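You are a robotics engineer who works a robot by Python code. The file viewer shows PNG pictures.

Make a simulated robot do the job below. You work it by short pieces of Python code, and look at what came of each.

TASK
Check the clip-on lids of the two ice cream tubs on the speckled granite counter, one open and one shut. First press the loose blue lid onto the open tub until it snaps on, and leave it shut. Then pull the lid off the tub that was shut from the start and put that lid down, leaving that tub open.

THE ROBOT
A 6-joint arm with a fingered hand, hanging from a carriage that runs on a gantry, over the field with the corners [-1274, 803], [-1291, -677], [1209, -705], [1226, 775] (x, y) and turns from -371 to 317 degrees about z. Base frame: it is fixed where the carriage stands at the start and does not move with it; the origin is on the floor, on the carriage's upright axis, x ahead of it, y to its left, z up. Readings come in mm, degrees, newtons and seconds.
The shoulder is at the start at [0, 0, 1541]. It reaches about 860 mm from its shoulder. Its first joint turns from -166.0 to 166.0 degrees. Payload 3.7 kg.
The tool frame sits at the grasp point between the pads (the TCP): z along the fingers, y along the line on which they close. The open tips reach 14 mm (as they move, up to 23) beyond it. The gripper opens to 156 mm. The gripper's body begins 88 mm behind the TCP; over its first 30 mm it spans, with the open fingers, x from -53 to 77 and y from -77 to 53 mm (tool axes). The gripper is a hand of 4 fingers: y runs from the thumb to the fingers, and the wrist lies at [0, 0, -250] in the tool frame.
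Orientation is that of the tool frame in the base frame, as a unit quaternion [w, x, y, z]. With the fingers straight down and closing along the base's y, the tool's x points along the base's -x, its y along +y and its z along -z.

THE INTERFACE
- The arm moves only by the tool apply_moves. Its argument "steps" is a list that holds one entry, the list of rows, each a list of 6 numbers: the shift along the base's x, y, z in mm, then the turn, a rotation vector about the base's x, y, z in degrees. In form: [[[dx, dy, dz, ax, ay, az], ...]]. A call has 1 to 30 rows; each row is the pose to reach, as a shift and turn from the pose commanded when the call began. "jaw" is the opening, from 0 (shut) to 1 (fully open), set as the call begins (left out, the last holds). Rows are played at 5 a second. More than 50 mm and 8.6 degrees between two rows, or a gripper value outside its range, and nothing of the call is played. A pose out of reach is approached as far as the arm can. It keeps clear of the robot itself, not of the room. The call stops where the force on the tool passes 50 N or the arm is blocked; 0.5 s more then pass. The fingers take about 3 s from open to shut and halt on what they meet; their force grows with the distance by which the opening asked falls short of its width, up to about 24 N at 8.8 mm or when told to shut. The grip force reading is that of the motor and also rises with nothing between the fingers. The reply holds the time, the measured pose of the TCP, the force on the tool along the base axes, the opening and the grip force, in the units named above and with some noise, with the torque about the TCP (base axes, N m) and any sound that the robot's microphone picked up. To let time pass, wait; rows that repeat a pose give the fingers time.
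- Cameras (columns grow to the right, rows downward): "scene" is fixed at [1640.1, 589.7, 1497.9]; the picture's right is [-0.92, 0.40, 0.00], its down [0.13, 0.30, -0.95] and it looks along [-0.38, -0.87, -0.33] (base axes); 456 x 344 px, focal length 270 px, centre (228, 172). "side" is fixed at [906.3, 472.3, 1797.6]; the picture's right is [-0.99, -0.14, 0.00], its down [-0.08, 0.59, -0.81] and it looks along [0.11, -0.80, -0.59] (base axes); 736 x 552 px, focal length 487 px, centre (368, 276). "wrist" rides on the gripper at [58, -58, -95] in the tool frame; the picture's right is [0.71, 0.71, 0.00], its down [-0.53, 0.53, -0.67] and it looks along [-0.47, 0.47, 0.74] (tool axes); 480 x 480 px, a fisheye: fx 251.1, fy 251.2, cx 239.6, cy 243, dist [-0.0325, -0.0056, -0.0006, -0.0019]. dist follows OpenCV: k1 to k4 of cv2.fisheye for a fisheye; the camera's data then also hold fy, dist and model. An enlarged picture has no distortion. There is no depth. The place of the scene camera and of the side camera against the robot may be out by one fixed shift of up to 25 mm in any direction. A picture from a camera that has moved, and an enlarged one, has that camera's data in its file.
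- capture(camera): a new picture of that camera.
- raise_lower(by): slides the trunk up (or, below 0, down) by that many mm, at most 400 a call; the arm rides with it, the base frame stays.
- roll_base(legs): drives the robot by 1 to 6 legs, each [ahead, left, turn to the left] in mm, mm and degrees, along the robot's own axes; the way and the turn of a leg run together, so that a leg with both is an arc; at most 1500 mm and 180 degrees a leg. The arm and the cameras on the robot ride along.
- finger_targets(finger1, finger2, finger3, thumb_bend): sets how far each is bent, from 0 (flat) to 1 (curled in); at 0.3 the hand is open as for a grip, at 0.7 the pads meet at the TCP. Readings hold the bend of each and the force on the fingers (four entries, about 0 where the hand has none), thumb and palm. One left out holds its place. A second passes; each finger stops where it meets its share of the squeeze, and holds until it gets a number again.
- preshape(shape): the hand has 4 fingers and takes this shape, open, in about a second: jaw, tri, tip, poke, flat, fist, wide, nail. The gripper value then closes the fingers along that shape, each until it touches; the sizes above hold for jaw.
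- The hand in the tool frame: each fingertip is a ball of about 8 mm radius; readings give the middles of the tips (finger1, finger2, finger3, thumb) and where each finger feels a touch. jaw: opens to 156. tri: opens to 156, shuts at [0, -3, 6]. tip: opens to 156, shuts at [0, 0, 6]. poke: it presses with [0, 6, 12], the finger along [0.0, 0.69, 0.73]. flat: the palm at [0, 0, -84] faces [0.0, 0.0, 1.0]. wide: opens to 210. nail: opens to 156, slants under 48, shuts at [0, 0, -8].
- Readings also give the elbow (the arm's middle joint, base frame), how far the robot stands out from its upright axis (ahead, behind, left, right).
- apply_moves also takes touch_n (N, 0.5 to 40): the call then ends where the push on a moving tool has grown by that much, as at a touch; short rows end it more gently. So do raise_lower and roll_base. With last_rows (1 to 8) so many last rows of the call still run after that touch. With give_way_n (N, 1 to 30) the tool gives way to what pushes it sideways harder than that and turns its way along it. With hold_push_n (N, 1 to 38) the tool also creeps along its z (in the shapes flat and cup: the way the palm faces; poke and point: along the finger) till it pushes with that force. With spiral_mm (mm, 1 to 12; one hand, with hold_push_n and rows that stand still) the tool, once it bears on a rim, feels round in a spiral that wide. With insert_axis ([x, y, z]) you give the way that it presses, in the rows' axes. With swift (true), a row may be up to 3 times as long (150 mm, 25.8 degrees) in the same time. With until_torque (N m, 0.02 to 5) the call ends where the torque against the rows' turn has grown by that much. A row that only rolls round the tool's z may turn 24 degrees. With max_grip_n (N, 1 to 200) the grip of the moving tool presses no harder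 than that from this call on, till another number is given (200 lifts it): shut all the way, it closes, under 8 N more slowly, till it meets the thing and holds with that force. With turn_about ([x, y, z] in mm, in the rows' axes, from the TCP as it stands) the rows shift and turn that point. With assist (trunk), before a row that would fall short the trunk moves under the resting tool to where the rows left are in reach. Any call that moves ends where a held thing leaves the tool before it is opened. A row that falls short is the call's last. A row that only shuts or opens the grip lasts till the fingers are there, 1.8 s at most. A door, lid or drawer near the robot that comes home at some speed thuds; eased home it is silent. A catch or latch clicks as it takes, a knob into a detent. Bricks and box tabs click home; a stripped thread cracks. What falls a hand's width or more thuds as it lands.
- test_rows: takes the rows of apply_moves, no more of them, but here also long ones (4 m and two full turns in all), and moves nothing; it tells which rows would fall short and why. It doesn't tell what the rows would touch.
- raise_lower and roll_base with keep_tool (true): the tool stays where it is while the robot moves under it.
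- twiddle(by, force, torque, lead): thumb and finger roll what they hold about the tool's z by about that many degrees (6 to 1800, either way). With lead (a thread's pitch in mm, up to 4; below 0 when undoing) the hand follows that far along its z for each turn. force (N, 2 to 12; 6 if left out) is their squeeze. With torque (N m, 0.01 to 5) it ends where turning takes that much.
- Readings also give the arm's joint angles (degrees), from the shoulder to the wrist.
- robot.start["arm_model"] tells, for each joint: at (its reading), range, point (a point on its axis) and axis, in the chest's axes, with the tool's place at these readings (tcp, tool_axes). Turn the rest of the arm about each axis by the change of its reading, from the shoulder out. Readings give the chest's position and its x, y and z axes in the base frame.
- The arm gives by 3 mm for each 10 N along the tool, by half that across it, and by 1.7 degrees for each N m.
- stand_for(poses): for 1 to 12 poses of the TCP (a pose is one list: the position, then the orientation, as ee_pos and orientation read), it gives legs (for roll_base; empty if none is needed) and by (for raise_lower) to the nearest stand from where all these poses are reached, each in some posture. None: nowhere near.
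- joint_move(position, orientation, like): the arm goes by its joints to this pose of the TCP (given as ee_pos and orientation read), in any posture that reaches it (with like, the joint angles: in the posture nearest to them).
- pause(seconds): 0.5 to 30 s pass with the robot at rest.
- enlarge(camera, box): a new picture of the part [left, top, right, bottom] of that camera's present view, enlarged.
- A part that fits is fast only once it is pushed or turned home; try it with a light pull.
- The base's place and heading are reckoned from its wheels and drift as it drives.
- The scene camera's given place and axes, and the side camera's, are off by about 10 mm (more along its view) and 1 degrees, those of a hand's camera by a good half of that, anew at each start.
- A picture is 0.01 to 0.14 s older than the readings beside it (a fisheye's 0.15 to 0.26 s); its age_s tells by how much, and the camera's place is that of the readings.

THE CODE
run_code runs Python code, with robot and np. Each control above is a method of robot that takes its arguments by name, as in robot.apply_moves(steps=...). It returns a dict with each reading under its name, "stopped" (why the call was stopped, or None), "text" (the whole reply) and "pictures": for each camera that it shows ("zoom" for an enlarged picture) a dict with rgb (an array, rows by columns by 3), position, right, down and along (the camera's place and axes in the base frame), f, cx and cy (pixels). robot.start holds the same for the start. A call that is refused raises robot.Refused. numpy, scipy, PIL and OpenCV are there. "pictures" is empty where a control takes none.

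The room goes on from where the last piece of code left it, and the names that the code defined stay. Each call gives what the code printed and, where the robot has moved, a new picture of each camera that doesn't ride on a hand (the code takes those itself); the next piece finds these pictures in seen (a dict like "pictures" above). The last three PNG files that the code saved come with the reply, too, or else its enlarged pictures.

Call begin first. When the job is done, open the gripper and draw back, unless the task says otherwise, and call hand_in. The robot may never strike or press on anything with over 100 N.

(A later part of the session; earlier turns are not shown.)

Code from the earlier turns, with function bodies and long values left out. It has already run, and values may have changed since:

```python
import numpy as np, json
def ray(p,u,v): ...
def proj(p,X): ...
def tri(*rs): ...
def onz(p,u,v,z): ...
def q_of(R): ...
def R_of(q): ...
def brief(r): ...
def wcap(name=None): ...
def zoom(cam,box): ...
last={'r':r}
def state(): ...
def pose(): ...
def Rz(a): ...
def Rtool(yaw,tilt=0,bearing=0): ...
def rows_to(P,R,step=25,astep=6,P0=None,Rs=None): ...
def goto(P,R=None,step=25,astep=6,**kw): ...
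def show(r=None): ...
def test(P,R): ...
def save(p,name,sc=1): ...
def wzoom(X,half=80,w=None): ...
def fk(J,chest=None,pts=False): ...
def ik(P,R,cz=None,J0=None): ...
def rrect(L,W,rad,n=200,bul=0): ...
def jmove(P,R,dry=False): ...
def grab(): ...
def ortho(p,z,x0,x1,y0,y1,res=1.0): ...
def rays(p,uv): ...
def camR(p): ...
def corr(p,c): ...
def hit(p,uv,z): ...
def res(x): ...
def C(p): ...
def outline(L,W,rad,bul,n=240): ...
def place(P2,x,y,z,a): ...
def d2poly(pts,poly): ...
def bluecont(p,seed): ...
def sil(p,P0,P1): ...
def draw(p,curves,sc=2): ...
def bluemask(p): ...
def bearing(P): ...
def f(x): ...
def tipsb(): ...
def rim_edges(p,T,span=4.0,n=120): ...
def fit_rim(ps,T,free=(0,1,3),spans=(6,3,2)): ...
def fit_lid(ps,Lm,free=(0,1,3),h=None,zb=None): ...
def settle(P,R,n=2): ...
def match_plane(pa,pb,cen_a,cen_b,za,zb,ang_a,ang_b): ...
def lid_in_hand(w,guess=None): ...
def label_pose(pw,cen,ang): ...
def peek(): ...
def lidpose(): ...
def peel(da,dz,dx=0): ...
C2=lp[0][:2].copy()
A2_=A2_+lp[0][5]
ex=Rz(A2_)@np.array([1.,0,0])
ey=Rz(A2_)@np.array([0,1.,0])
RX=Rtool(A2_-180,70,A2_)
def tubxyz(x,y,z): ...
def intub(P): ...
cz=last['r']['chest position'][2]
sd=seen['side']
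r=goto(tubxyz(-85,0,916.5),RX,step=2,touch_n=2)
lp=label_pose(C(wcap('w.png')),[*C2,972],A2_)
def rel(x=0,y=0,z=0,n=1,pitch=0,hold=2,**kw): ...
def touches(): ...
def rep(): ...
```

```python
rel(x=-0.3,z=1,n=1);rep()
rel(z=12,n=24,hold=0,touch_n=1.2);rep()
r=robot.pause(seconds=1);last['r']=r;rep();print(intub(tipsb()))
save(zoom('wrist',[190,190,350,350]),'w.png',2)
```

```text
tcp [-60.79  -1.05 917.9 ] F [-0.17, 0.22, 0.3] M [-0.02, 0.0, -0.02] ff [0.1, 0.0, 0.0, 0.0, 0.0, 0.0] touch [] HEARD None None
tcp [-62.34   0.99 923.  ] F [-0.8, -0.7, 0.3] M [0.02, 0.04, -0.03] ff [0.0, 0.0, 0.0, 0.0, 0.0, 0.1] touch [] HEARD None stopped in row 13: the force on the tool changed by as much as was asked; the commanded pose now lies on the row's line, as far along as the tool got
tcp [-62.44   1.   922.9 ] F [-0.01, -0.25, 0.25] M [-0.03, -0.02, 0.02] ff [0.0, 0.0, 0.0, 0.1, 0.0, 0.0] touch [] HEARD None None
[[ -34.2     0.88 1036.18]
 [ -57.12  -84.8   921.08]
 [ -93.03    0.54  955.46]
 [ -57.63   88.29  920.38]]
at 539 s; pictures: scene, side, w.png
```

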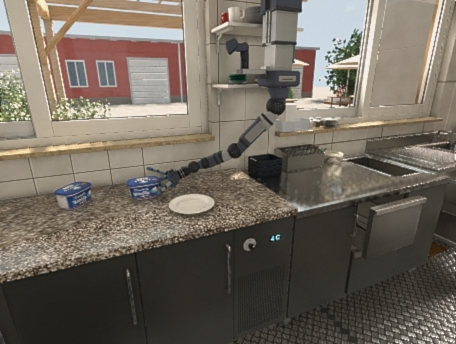

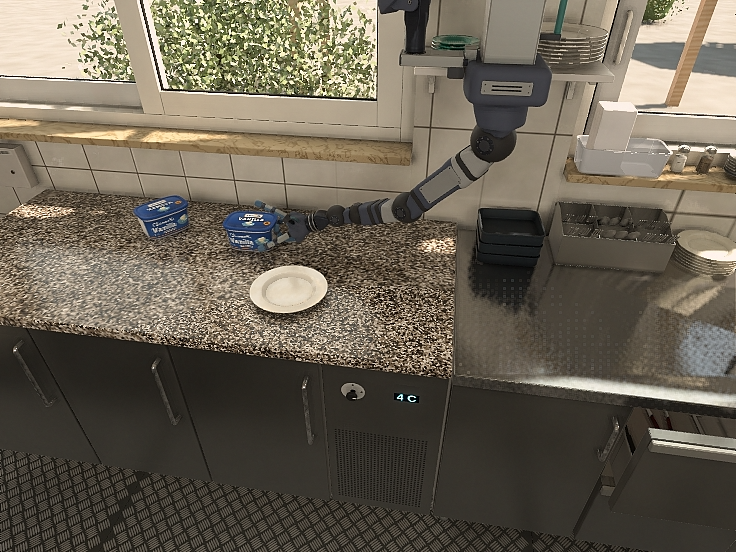

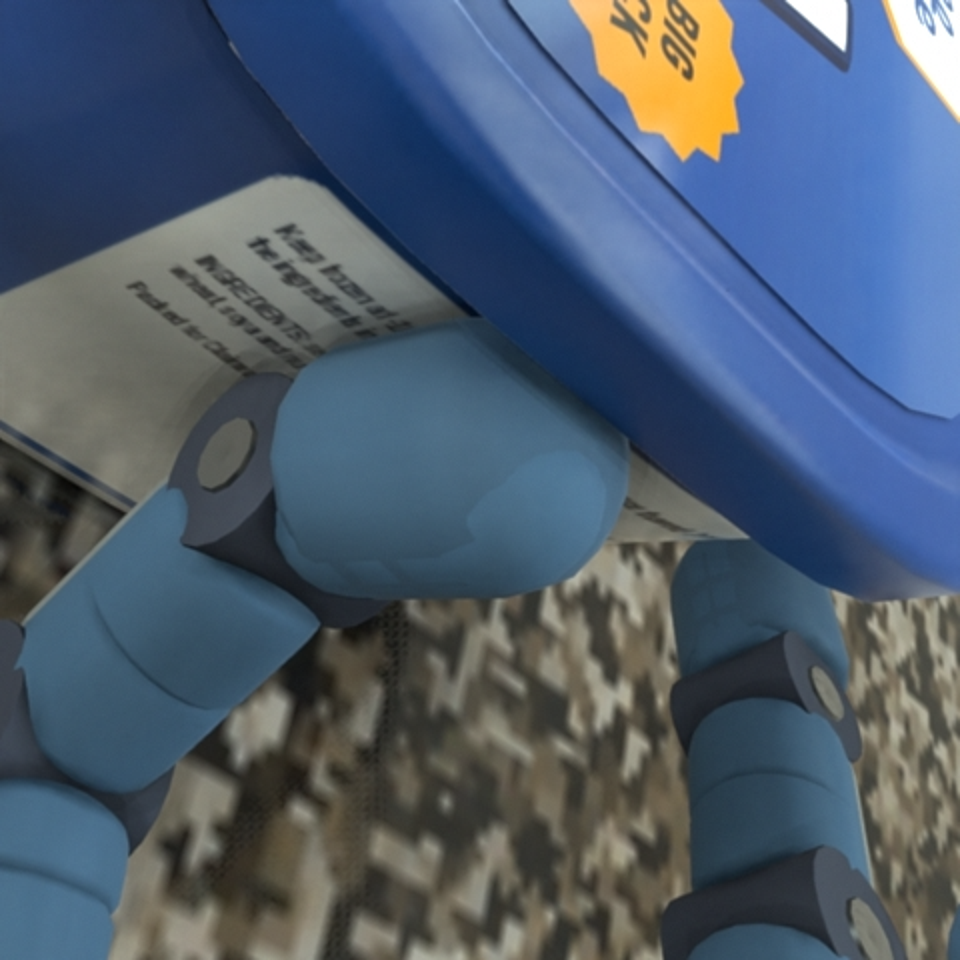

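```python
rel(x=-1.5,y=-1,z=-6,n=4,pitch=7);rep();print(intub(tipsb()))
for i in range(8):
    r=rel(x=0.7,hold=3);rep()
    if r['finger forces'][2]>0.6: break
for i in range(10):
    r=rel(z=0.7,hold=3);rep()
    if r['mean force'][2]<-1.0: break
print(intub(tipsb()))
save(zoom('wrist',[190,190,350,350]),'w.png',2)
```

```text
tcp [-61.77  -0.12 917.2 ] F [-1.99, 0.02, 0.06] M [-0.01, -0.09, 0.02] ff [0.0, 0.0, 1.9, 0.1, 0.1, 0.0] touch [None, None, [-78.6, 0.6, 952.6], None] HEARD None None
[[ -20.36    0.02 1026.36]
 [ -56.99  -85.95  915.08]
 [ -86.35   -1.07  951.71]
 [ -57.     87.15  913.81]]
tcp [-61.96  -0.02 917.1 ] F [-0.19, 0.0, -0.11] M [0.01, -0.04, 0.03] ff [0.0, 0.1, 0.0, 0.0, 0.0, 0.0] touch [] HEARD None None
tcp [-61.25   0.36 914.9 ] F [-1.34, 0.22, 0.31] M [-0.02, -0.04, -0.01] ff [0.1, 0.0, 2.0, 0.0, 0.0, 0.1] touch [None, None, [-78.2, -0.9, 951.6], None] HEARD None None
tcp [-61.37  -0.13 917.2 ] F [-0.37, -0.07, -0.05] M [0.02, -0.03, -0.03] ff [0.0, 0.0, 0.1, 0.1, 0.0, 0.0] touch [] HEARD None None
tcp [-61.98  -0.62 917.5 ] F [0.09, 0.32, 0.27] M [-0.01, 0.0, 0.0] ff [0.0, 0.1, 0.0, 0.1, 0.0, 0.0] touch [] HEARD None None
tcp [-61.98  -0.62 917.5 ] F [0.21, 0.05, -0.54] M [0.0, -0.01, 0.0] ff [0.1, 0.1, 0.1, 0.1, 0.1, 0.0] touch [] HEARD None None
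tcp [-61.39  -0.93 919.6 ] F [-0.07, 0.21, -0.21] M [-0.01, 0.01, 0.01] ff [0.0, 0.1, 0.0, 0.0, 0.0, 0.0] touch [] HEARD None None
tcp [-61.49  -0.93 919.5 ] F [-0.14, -0.01, -0.16] M [0.0, -0.01, -0.03] ff [0.0, 0.1, 0.0, 0.1, 0.1, 0.0] touch [] HEARD None None
tcp [-61.    -1.44 919.9 ] F [-0.01, -0.01, 0.07] M [0.01, 0.01, 0.01] ff [0.0, 0.1, 0.0, 0.0, 0.0, 0.0] touch [] HEARD None None
tcp [-62.29  -1.11 920.7 ] F [-0.34, 0.01, -0.44] M [-0.03, -0.05, 0.0] ff [0.0, 0.0, 0.8, 0.0, 0.1, 0.0] touch [None, None, [-83.2, -0.6, 960.4], None] HEARD None None
tcp [-60.67  -0.35 921.8 ] F [-0.98, 0.11, -1.2] M [0.0, -0.09, -0.02] ff [0.1, 0.0, 2.1, 0.0, 0.0, 0.1] touch [None, None, [-82.3, -1.3, 961.2], None] HEARD None None
[[ -19.27   -0.29 1030.96]
 [ -56.37  -86.2   919.79]
 [ -86.77   -1.2   957.97]
 [ -55.42   86.89  918.3 ]]
at 551 s; pictures: scene, side, w.png
```

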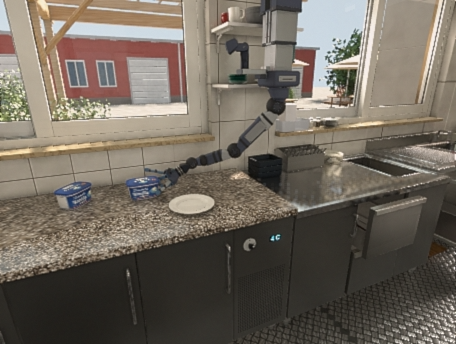

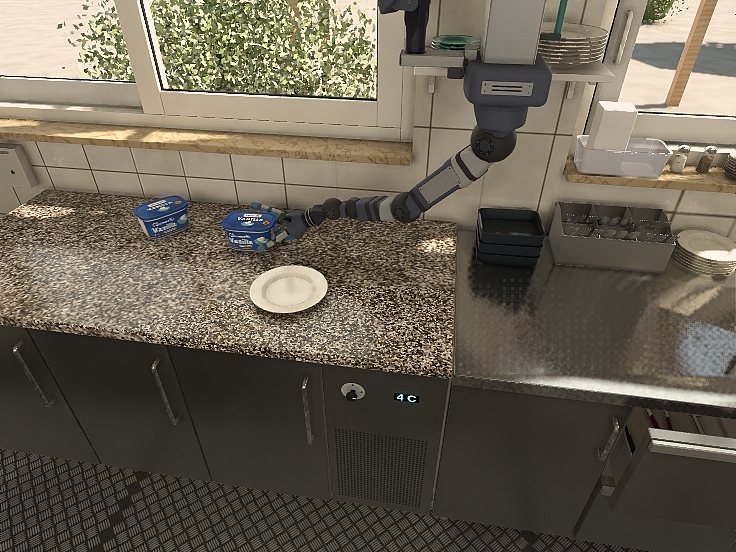

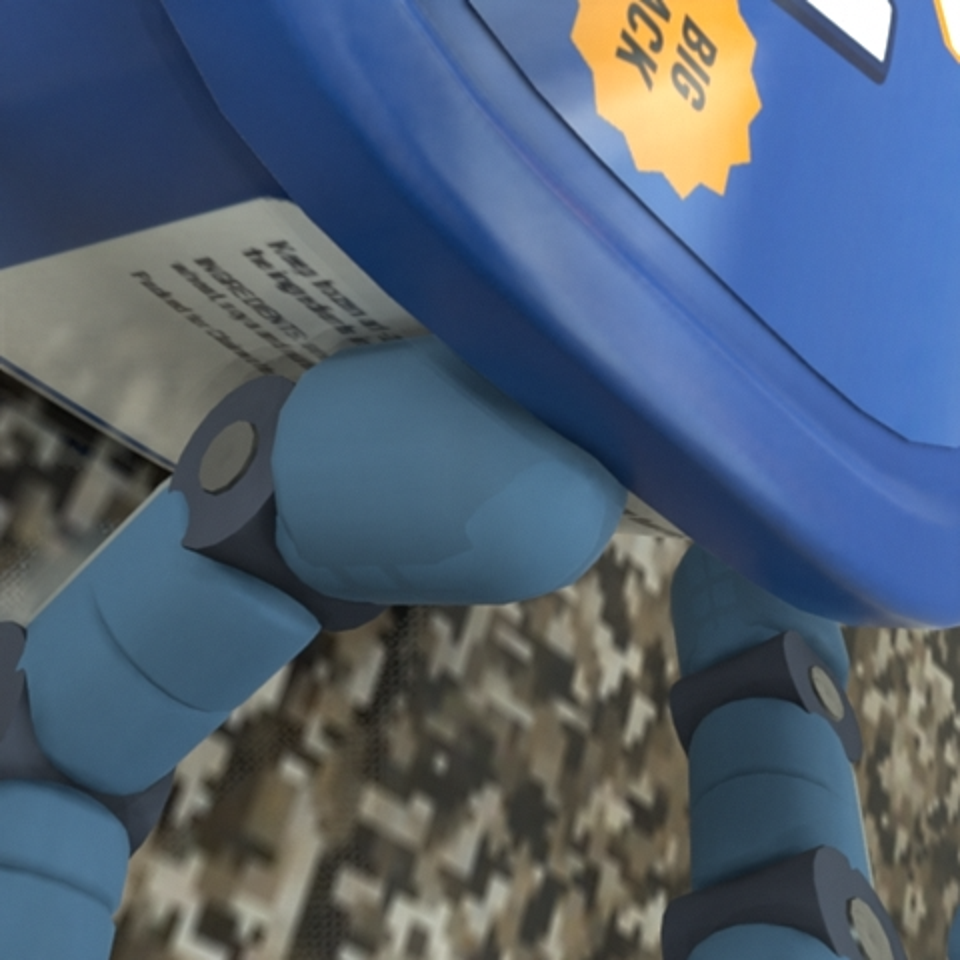

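```python
rel(x=0.8,z=-1.2,hold=3);rep()
for k in range(4):
    r=robot.finger_targets(finger2=0.62,thumb_bend=0.62);last['r']=r;rep();print(r['bend'],intub(tipsb())[1:].tolist())
    if min(r['finger forces'][1],r['finger forces'][4])>15: break
r=robot.pause(seconds=1);last['r']=r;rep();print(r['grip_force'])
wcap('w.png');peek()
```

```text
tcp [-60.4   -1.36 921.6 ] F [-0.27, 0.48, -1.16] M [-0.02, -0.03, -0.01] ff [0.1, 0.1, 0.9, 0.1, 0.0, 0.0] touch [None, None, [-83.6, -1.8, 963.5], None] HEARD None None
tcp [-59.88  -0.67 921.6 ] F [-0.4, 0.75, -0.36] M [0.03, 0.0, 0.11] ff [0.1, 15.5, 0.1, 0.0, 15.8, 0.1] touch [None, [-51.8, -72.0, 919.1], None, [-50.7, 20.4, 917.7]] HEARD None None
[0.0, 0.35, 0.96, 0.63] [[-52.08542787689531, -76.49039164447115, 917.3515846951925], [-85.81382625787407, -0.3109006631082213, 957.6522087160985], [-53.313353048523346, 25.31268196001236, 917.8773265072924]]
tcp [-59.88  -0.57 921.6 ] F [0.47, 0.92, -0.42] M [0.0, 0.03, 0.1] ff [0.0, 15.6, 0.1, 0.1, 15.7, 0.0] touch [None, [-52.1, -71.4, 919.1], None, [-50.3, 20.0, 918.1]] HEARD None None
15.6
at 555 s; pictures: scene, side, w.png, z2.png, z1.png
```

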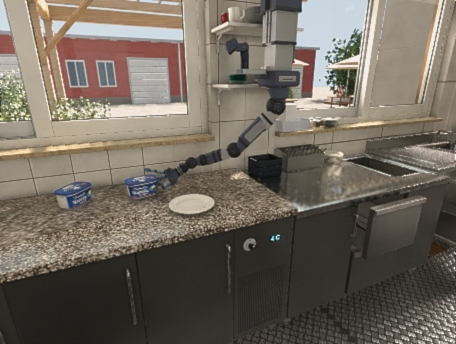

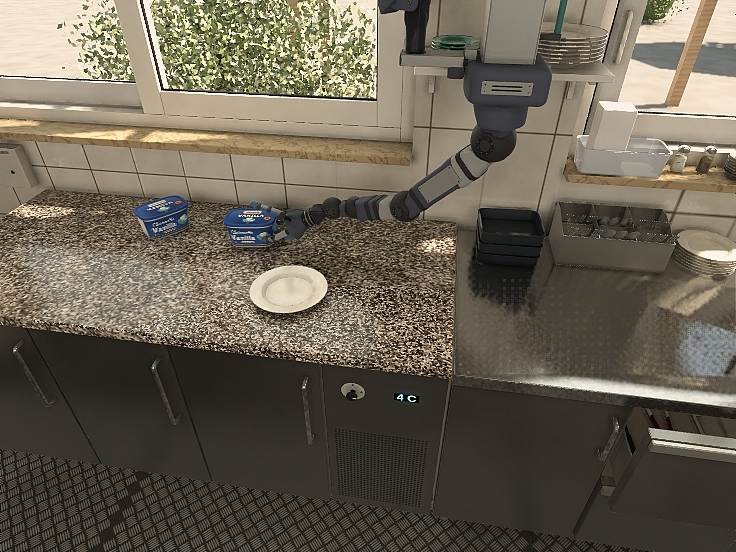

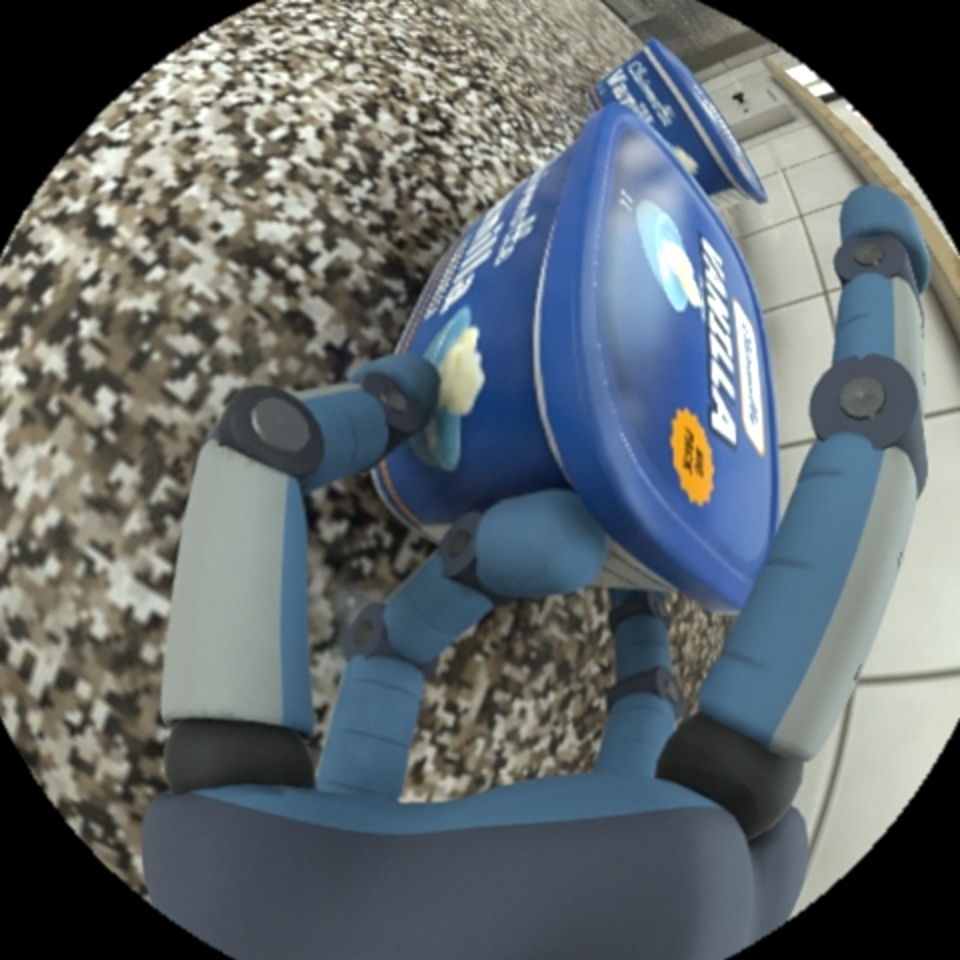

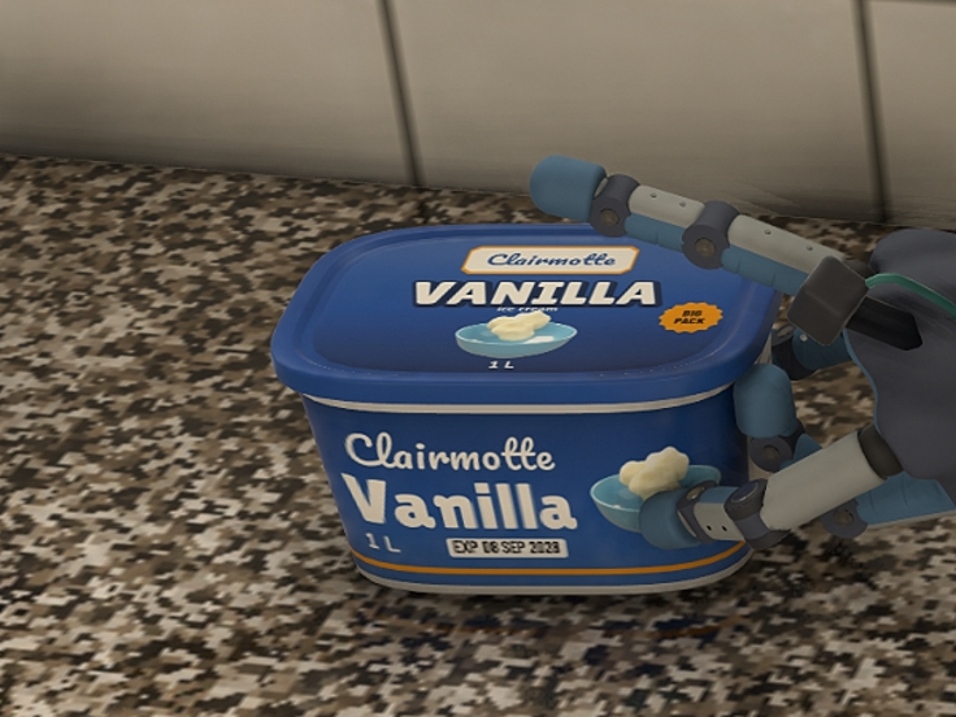

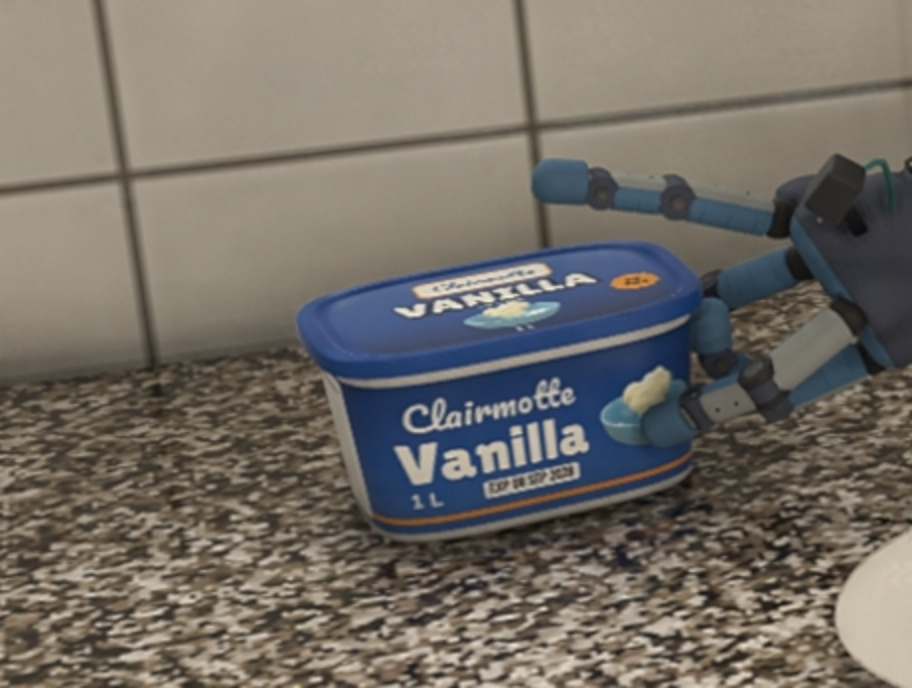

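```python
rel(z=-2.5,n=2);rep()
def ft(n=1,wait=0.8,**kw):
    for k in range(n): r=robot.finger_targets(**kw)
    if wait: r=robot.pause(seconds=wait)
    last['r']=r;rep();print('   bend',r['bend'],'tips',intub(tipsb())[1:].round(1).tolist());return r
ft(thumb_bend=0.44)
for b_ in (0.40,0.44,0.47): ft(finger2=b_)
lp=label_pose(C(wcap('w.png')),[C2[0]+5,C2[1]-5,972],A2_+3);print(lp)
peek()
```

```text
tcp [-59.77  -0.38 920.  ] F [-0.7, 0.57, 0.21] M [-0.07, 0.01, 0.02] ff [0.0, 15.4, 0.1, 0.1, 15.6, 0.0] touch [None, [-50.8, -71.7, 916.9], None, [-52.0, 21.1, 917.3]] HEARD None None
tcp [-60.18  -0.67 919.6 ] F [-0.07, -0.22, -0.1] M [0.02, 0.03, 0.02] ff [0.0, 0.5, 0.1, 0.0, 0.0, 0.0] touch [None, [-52.0, -70.7, 917.2], None, None] HEARD None None
   bend [0.0, 0.34, 0.96, 0.43] tips [[-53.2, -77.4, 916.5], [-86.2, -0.2, 955.6], [-53.9, 62.1, 916.2]]
tcp [-60.18  -0.57 919.6 ] F [0.13, 0.35, 0.06] M [0.01, -0.03, -0.01] ff [0.0, 0.1, 0.0, 0.0, 0.0, 0.1] touch [] HEARD None None
   bend [0.0, 0.32, 0.96, 0.44] tips [[-54.9, -82.6, 916.5], [-86.2, -0.1, 955.6], [-54.0, 57.7, 916.3]]
tcp [-61.32  -2.24 920.6 ] F [-0.59, -1.29, -0.09] M [-0.01, -0.05, -0.01] ff [0.0, 1.4, 0.0, 0.0, 0.0, 0.1] touch [None, [-51.8, -52.9, 917.1], None, None] HEARD None None
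   bend [0.0, 0.44, 0.96, 0.45] tips [[-52.9, -60.0, 916.7], [-87.4, -1.7, 956.5], [-54.9, 56.0, 917.2]]
tcp [-59.75   0.42 918.9 ] F [-0.35, -1.21, 0.02] M [0.01, 0.01, 0.05] ff [0.0, 0.0, 0.1, 0.0, 0.0, 0.0] touch [] HEARD None None
   bend [0.0, 0.47, 0.96, 0.45] tips [[-56.8, -52.3, 917.6], [-85.8, 1.0, 954.9], [-53.4, 58.7, 915.5]]
(array([1520.79, -872.68,  972.15,   -0.89,   -0.06,   -8.4 ]), 112, 0.3976327629348191)
at 564 s; pictures: scene, side, w.png, z2.png, z1.png
```

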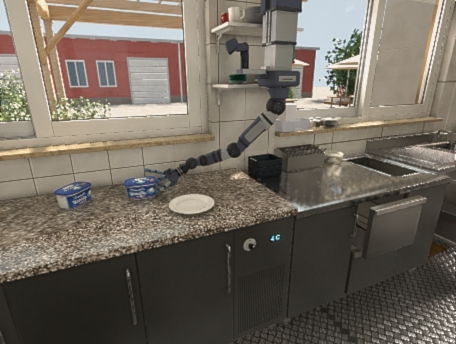

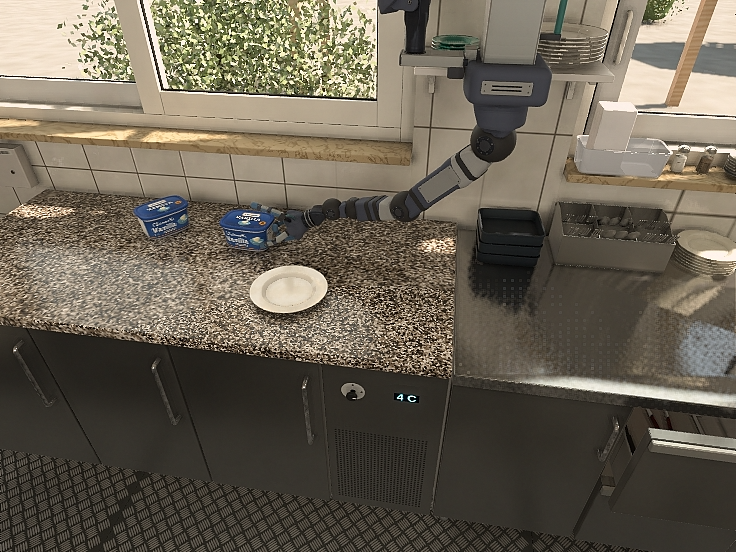

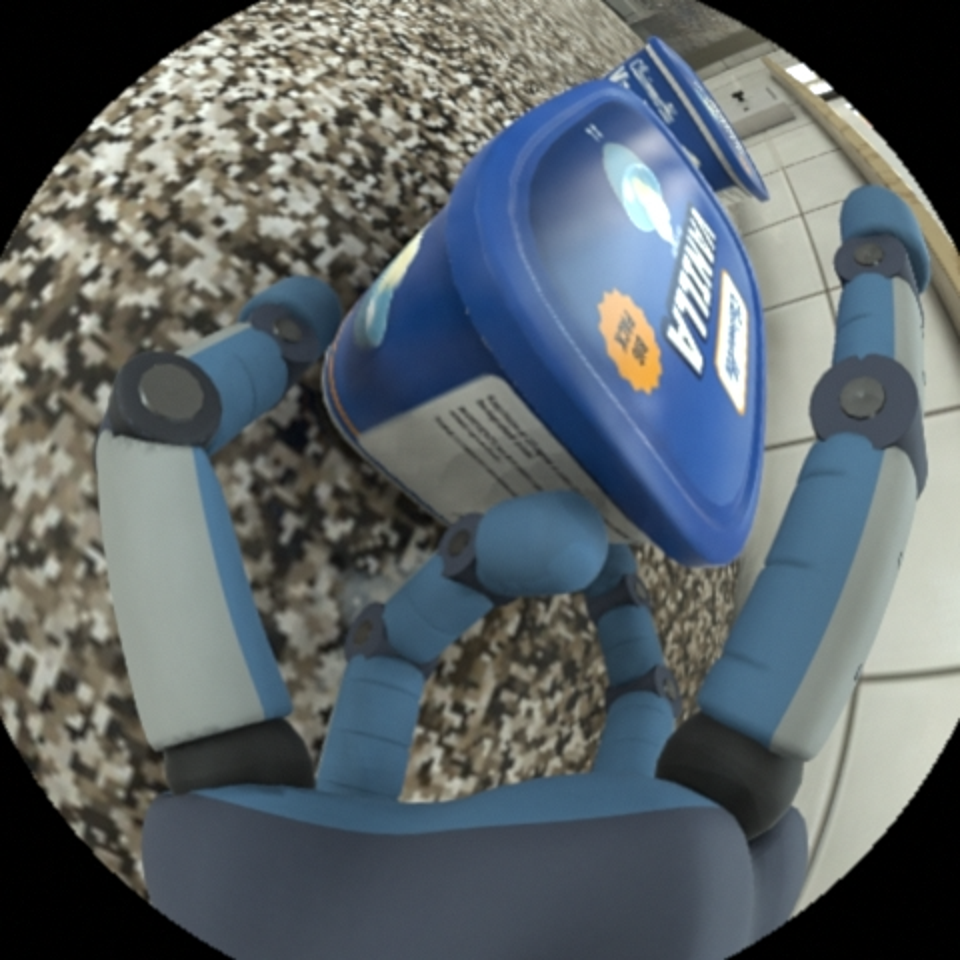

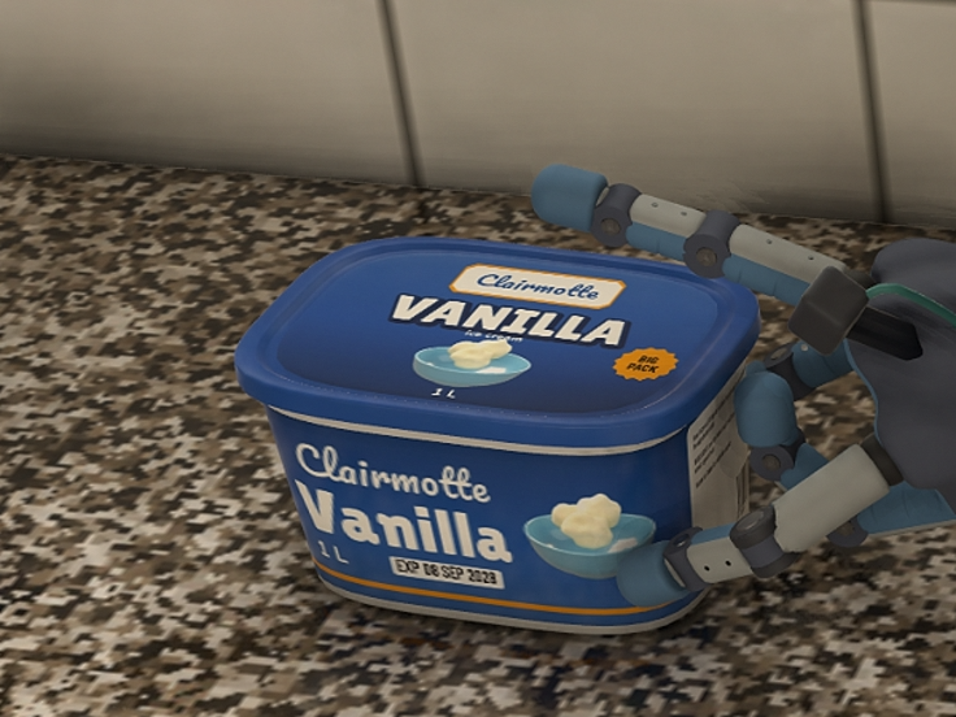

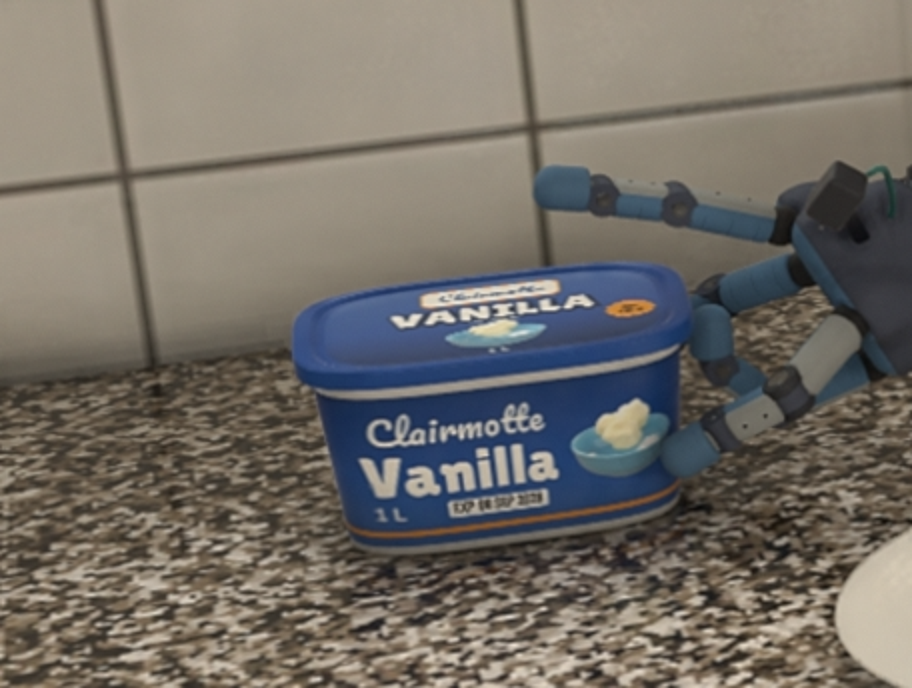

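```python
C2=lp[0][:2].copy();A2_=A2_+3+lp[0][5]
lp=label_pose(C(wcap()),[*C2,972],A2_);print(lp)
C2=lp[0][:2].copy();A2_=A2_+lp[0][5]
ex=Rz(A2_)@np.array([1.,0,0]);ey=Rz(A2_)@np.array([0,1.,0])
RX=Rtool(A2_-180,63,A2_)
ft(thumb_bend=0.42);ft(finger2=0.42)
print(ik(tubxyz(-60,0,918),RX),last['r']['chest position'])
r=goto(tubxyz(-72,0,917),RX,step=2,astep=1);rep()
lp=label_pose(C(wcap()),[*C2,972],A2_);print(lp,intub(lp[0][:3]))
for i in range(16):
    r=rel(x=1.0,hold=3)
    if r['finger forces'][2]>0.5 or r['mean force'][0]<-0.9: break
rep();print(intub(tipsb()),r['joint angles'])
wcap('w.png')
```

```text
(array([1519.65, -872.02,  972.74,   -0.32,    0.07,   -0.28]), 112, 0.18519864818341603)
tcp [-71.32  -3.06 919.  ] F [-0.01, 0.0, -0.19] M [0.03, 0.0, 0.0] ff [0.1, 0.0, 0.0, 0.0, 0.0, 0.0] touch [] HEARD None None
   bend [0.0, 0.47, 0.96, 0.43] tips [[-61.1, -55.6, 916.0], [-97.3, -5.1, 955.0], [-71.4, 59.0, 915.4]]
tcp [-71.32  -3.06 919.  ] F [0.03, -0.06, -0.02] M [0.0, 0.0, 0.0] ff [0.1, 0.1, 0.1, 0.1, 0.0, 0.0] touch [] HEARD None None
   bend [0.0, 0.42, 0.96, 0.43] tips [[-60.0, -64.1, 917.3], [-97.3, -5.1, 955.0], [-71.4, 59.0, 915.4]]
(array([ 22.27,  36.91,   0.  ,  44.62, -16.29, -18.89,  87.35]), 0.0, array([ 992.89, -777.44, 1105.16])) [777.1, -692.5, 1355.4]
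tcp [-72.78  -0.86 917.  ] F [-0.6, -0.8, -0.1] M [-0.01, 0.02, 0.02] ff [0.1, 0.0, 0.1, 0.0, 0.0, 0.0] touch [] HEARD None None
(array([1518.76, -873.68,  972.61,   -0.23,    0.28,   -0.26]), 111, 0.1914927891100433) [[ -0.76  -1.72 972.61]]
tcp [-62.96  -0.75 916.3 ] F [-1.09, -0.02, -0.63] M [-0.01, -0.04, -0.02] ff [0.0, 0.1, 1.6, 0.1, 0.1, 0.0] touch [None, None, [-80.6, 0.0, 953.2], None] HEARD None None
[[ -21.67   -1.09 1025.5 ]
 [ -57.09  -62.51  914.09]
 [ -86.64   -0.12  951.53]
 [ -57.49   61.09  913.24]] [22.7, 36.5, 0.0, 44.8, -17.0, -18.4, 87.3]
at 580 s; pictures: scene, side, w.png
```

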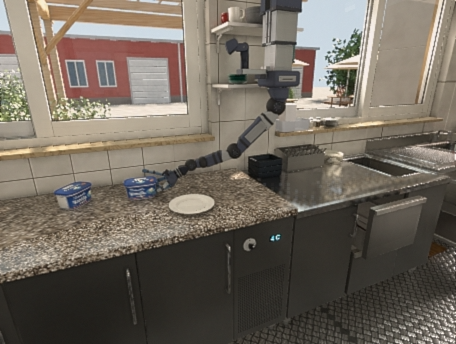

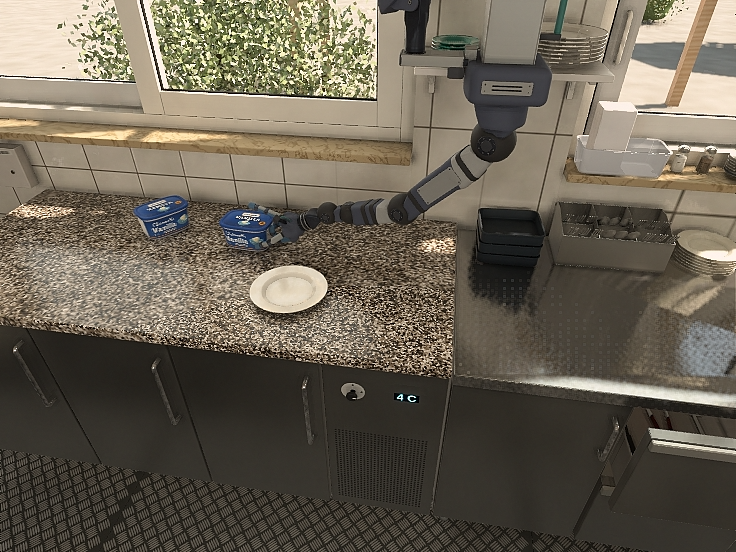

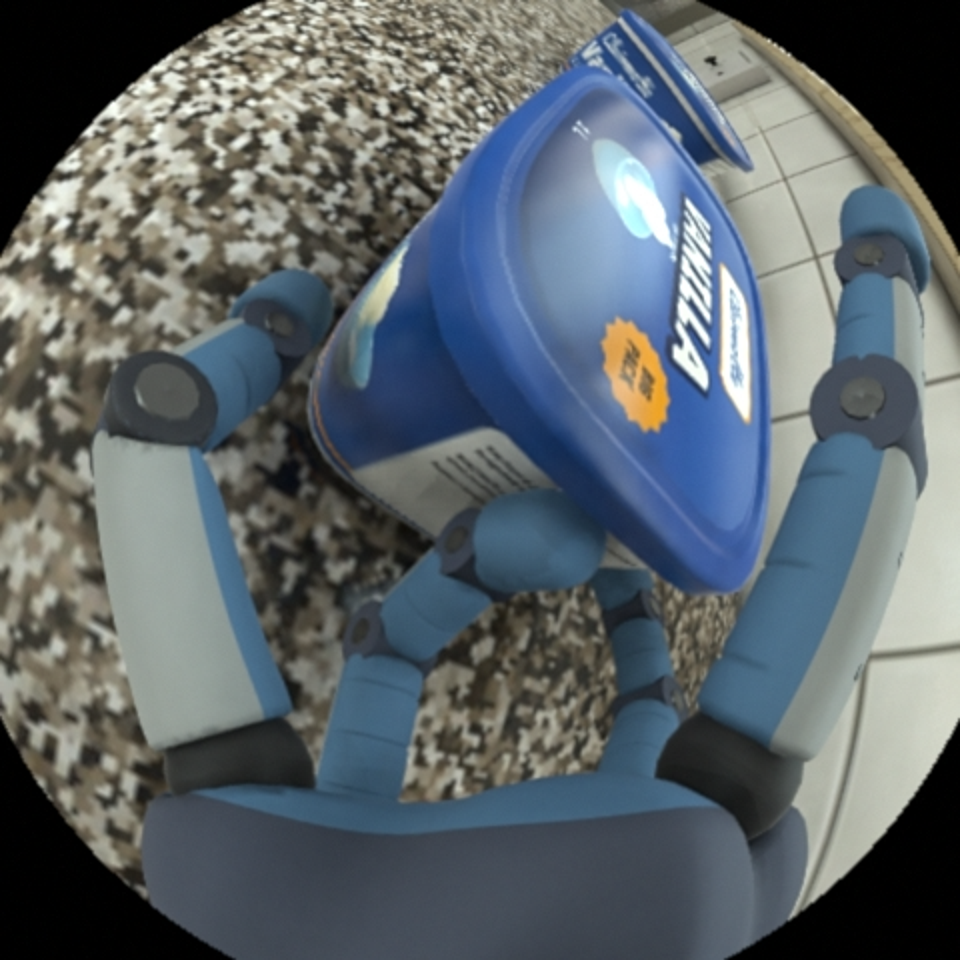

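```python
rel(z=3.0,x=0.2,y=-0.5,n=3);rep()
ft(finger2=0.46);ft(thumb_bend=0.46)
ft(finger2=0.49,thumb_bend=0.48)
```

```text
tcp [-62.54  -1.02 918.  ] F [0.01, -0.08, 0.23] M [0.01, -0.01, 0.0] ff [0.0, 0.0, 0.1, 0.1, 0.1, 0.0] touch [] HEARD None None
tcp [-62.54  -1.02 918.  ] F [0.03, -0.07, -0.11] M [-0.02, -0.02, -0.02] ff [0.0, 0.1, 0.3, 0.1, 0.1, 0.1] touch [] HEARD None None
   bend [0.0, 0.46, 0.96, 0.43] tips [[-56.5, -55.9, 915.5], [-88.3, -1.3, 953.1], [-57.1, 60.8, 914.9]]
tcp [-62.55  -0.92 918.  ] F [-0.19, 0.39, 0.11] M [-0.02, -0.02, 0.01] ff [0.1, 0.0, 0.1, 0.1, 0.2, 0.1] touch [] HEARD None None
   bend [0.0, 0.46, 0.96, 0.46] tips [[-56.5, -55.8, 915.5], [-88.8, -1.1, 953.2], [-57.2, 54.0, 915.0]]
tcp [-62.87  -0.64 917.9 ] F [-1.07, 1.23, -0.34] M [-0.01, 0.02, 0.05] ff [0.0, 6.9, 0.0, 0.0, 8.0, 0.0] touch [None, [-55.0, -46.8, 915.5], None, [-56.5, 45.0, 915.8]] HEARD None None
   bend [0.0, 0.47, 0.96, 0.48] tips [[-57.0, -52.3, 915.5], [-89.1, -0.8, 953.1], [-58.4, 50.5, 915.5]]
at 586 s; pictures: scene, side
```

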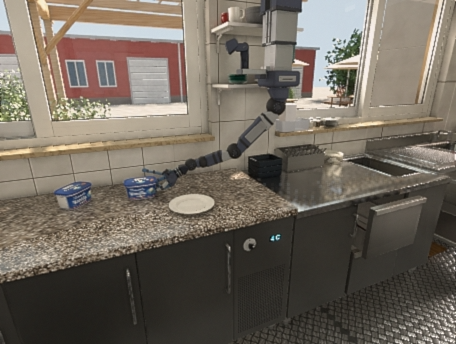

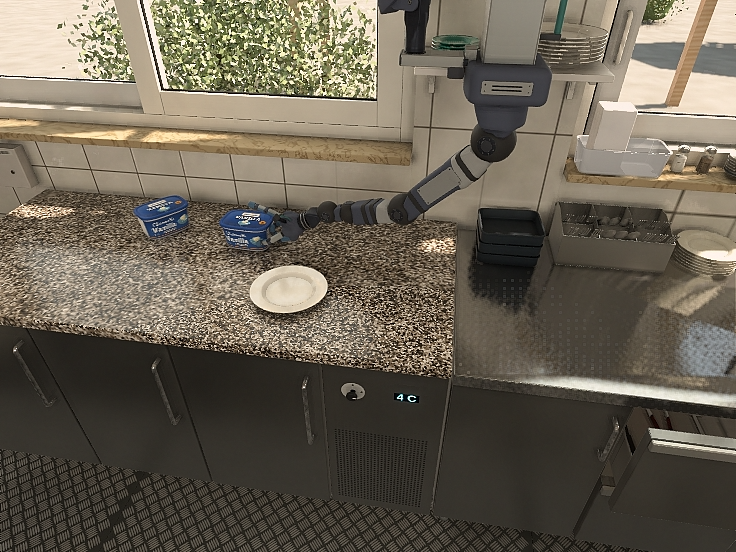

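```python
ft(finger2=0.54,thumb_bend=0.53)
def lp2():
    try:
        o_=label_pose(C(wcap()),[*C2,972],A2_)[0];return np.r_[intub(o_[:3])[0],o_[3:]]
    except Exception as e: return None
print(lp2())
for i in range(6):
    r=rel(pitch=1.5,n=2,hold=3);rep();print('    ',lp2(),intub(tipsb())[2])
    if r.get('heard') or r['stopped']: break
peek()
```

```text
tcp [-61.33  -1.13 918.8 ] F [-0.67, 2.07, 0.25] M [0.02, 0.01, 0.07] ff [0.1, 8.0, 0.0, 0.0, 10.1, 0.0] touch [None, [-53.6, -49.6, 915.8], None, [-54.0, 42.4, 916.6]] HEARD None None
   bend [0.0, 0.47, 0.96, 0.5] tips [[-55.3, -54.3, 915.4], [-87.6, -1.3, 954.0], [-56.0, 48.0, 915.4]]
[  2.36  -2.21 970.8   -0.34   0.16   0.73]
tcp [-61.22  -1.22 919.1 ] F [-0.55, 0.69, -0.16] M [-0.01, -0.04, -0.01] ff [0.0, 8.8, 0.0, 0.0, 9.4, 0.0] touch [None, [-53.9, -50.5, 915.8], None, [-53.2, 42.1, 916.7]] HEARD None None
     [  2.15  -3.7  971.39  -0.37   0.14   0.32] [-86.46  -1.45 955.04]
tcp [-63.13  -2.56 919.6 ] F [0.46, 1.22, 0.18] M [0.09, -0.16, 0.02] ff [0.0, 7.9, 2.5, 0.1, 9.0, 0.1] touch [None, [-54.4, -50.3, 917.0], [-80.7, -3.2, 958.2], [-56.2, 40.2, 916.6]] HEARD None None
     [  2.21  -3.34 971.56  -0.18  -0.08   0.72] [-86.48  -3.15 956.97]
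tcp [-62.34  -2.41 919.  ] F [-1.56, 0.12, -0.17] M [0.1, -0.22, 0.03] ff [0.1, 7.7, 4.3, 0.0, 9.2, 0.0] touch [None, [-53.5, -49.7, 916.9], [-78.3, -2.3, 958.0], [-54.7, 40.5, 915.4]] HEARD None None
     [  1.81  -3.73 972.5   -0.22   0.03   0.97] [-85.17  -2.66 956.78]
tcp [-63.    -2.96 919.8 ] F [-1.17, 0.45, -0.8] M [0.04, -0.27, 0.01] ff [0.1, 8.6, 6.2, 0.1, 7.8, 0.0] touch [None, [-54.1, -52.8, 916.9], [-78.5, -4.8, 960.4], [-56.0, 39.0, 916.0]] HEARD None None
     [  4.12  -4.21 972.58  -0.29   0.37   0.98] [-84.45  -3.87 958.3 ]
tcp [-62.22  -1.29 918.7 ] F [-1.43, 0.17, 0.12] M [-0.01, -0.21, -0.01] ff [0.1, 7.6, 5.8, 0.0, 7.2, 0.0] touch [None, [-54.1, -50.1, 917.2], [-77.2, -1.3, 961.1], [-54.8, 39.7, 914.5]] HEARD None None
     [  4.87  -3.38 972.19  -0.39   0.65   0.76] [-82.77  -2.   957.69]
tcp [-61.82  -1.27 919.  ] F [-1.64, 0.14, -0.13] M [-0.02, -0.21, -0.01] ff [0.1, 7.0, 5.8, 0.1, 7.1, 0.0] touch [None, [-54.2, -49.2, 917.4], [-76.0, -2.1, 962.1], [-55.0, 39.7, 915.2]] HEARD None None
     [  6.85  -4.15 972.56  -0.28   0.89   0.76] [-81.21  -1.93 958.58]
at 595 s; pictures: scene, side, z2.png, z1.png
```

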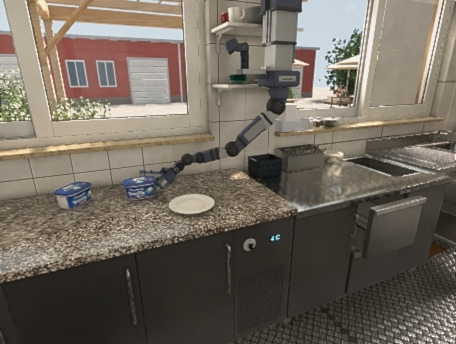

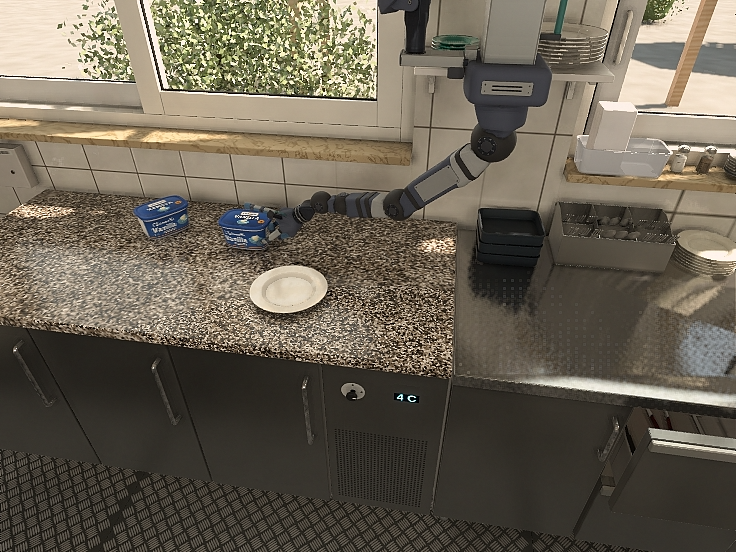

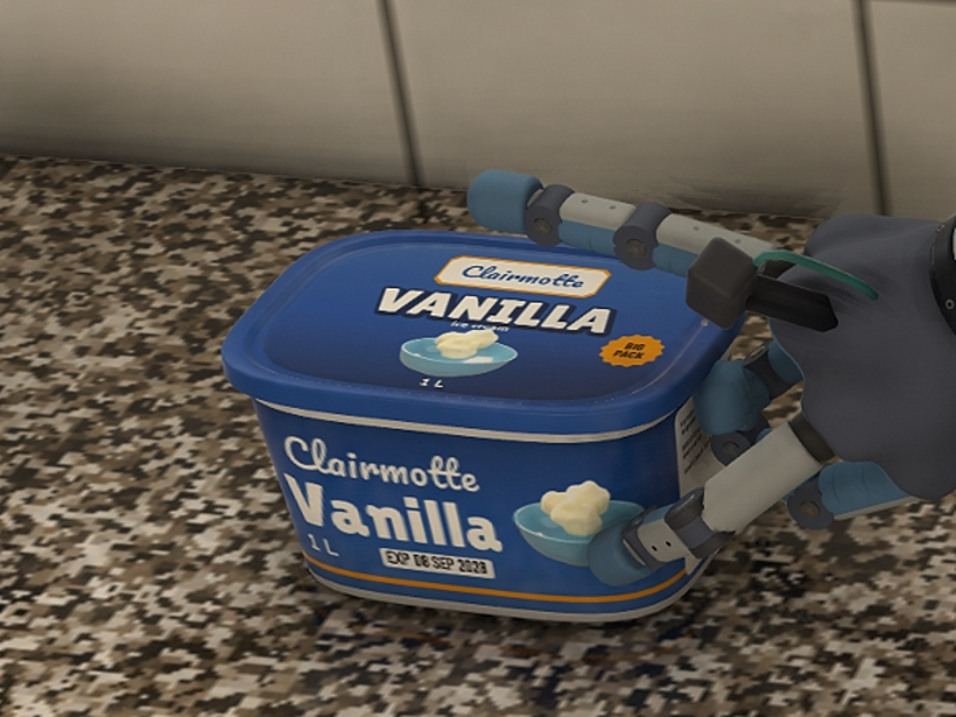

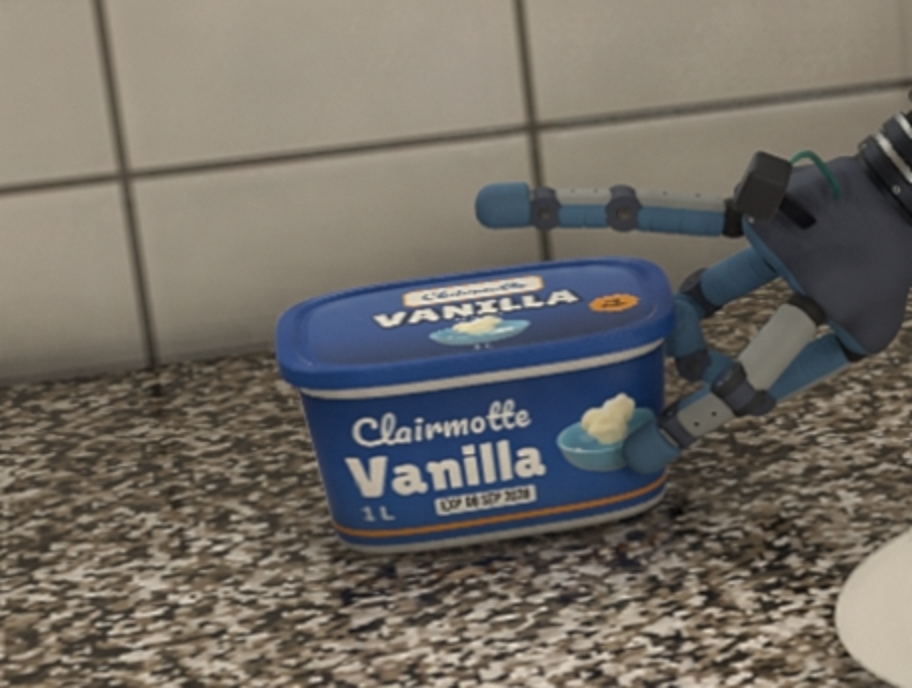

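```python
rel(pitch=-6,n=4,hold=2);rep()
ft(thumb_bend=0.42,finger2=0.42)
ft(finger3=1.0)
def relocate():
    global C2,A2_,ex,ey
    o_=np.mean([label_pose(C(wcap()),[*C2,972],A2_)[0] for k in range(3)],0)
    C2=o_[:2].copy();A2_=A2_+o_[5];ex=Rz(A2_)@np.array([1.,0,0]);ey=Rz(A2_)@np.array([0,1.,0]);print('tub',o_,A2_)
relocate();relocate()
RX=Rtool(A2_-180,61,A2_)
print(ik(tubxyz(-55,0,911),RX))
r=goto(tubxyz(-64,0,911),RX,step=2,astep=1);rep();print(intub(tipsb()))
for i in range(16):
    r=rel(x=1.0,hold=3)
    if r['finger forces'][2]>0.5 or r['mean force'][0]<-0.9: break
rep();print(intub(tipsb()),r['joint angles'])
wcap('w.png')
```

```text
tcp [-61.9   -1.57 919.9 ] F [0.25, -0.06, -0.06] M [-0.06, 0.03, 0.07] ff [0.0, 7.5, 0.1, 0.0, 8.6, 0.0] touch [None, [-53.9, -49.6, 918.1], None, [-55.5, 39.2, 917.1]] HEARD None None
tcp [-60.72  -2.59 919.8 ] F [-0.06, 0.32, -0.66] M [-0.04, 0.02, -0.01] ff [0.1, 0.0, 0.3, 0.0, 0.0, 0.0] touch [] HEARD None None
   bend [0.0, 0.42, 0.96, 0.41] tips [[-54.2, -63.9, 917.0], [-84.5, -2.7, 956.3], [-56.2, 63.5, 917.3]]
tcp [-60.61  -2.68 919.8 ] F [0.5, -0.13, -0.32] M [0.02, -0.02, 0.01] ff [0.0, 0.0, 0.0, 0.1, 0.0, 0.0] touch [] HEARD None None
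   bend [0.0, 0.42, 1.0, 0.43] tips [[-54.6, -65.9, 917.3], [-90.1, -2.8, 961.0], [-55.9, 60.6, 917.1]]
tub [1526.44 -876.68  970.54   -0.28    0.04    0.42] -3.7323775067979783
tub [1526.71 -876.93  970.4    -0.34   -0.03    0.  ] -3.7320640444224216
(array([ 22.39,  43.5 ,   0.  ,  31.72, -16.11, -14.86,  85.36]), 0.0, array([1018.  , -787.87, 1133.42]))
tcp [-64.73  -0.28 910.2 ] F [-0.8, 0.5, -1.4] M [-0.05, 0.01, 0.01] ff [0.1, 0.0, 0.0, 0.0, 0.1, 0.0] touch [] HEARD None None
[[ -18.88   -0.65 1017.57]
 [ -59.11  -63.61  908.21]
 [ -94.75    0.08  951.01]
 [ -59.52   62.89  907.18]]
tcp [-58.21  -0.36 910.2 ] F [-1.32, -0.15, -0.54] M [0.0, -0.01, 0.0] ff [0.0, 0.0, 0.3, 0.1, 0.1, 0.1] touch [None, None, [-77.9, -0.1, 930.3], None] HEARD None None
[[ -12.36   -0.72 1017.57]
 [ -52.59  -63.68  908.21]
 [ -90.24    1.21  951.9 ]
 [ -53.     62.82  907.18]] [22.4, 41.8, 0.0, 35.3, -16.1, -16.7, 85.9]
at 610 s; pictures: scene, side, w.png
```

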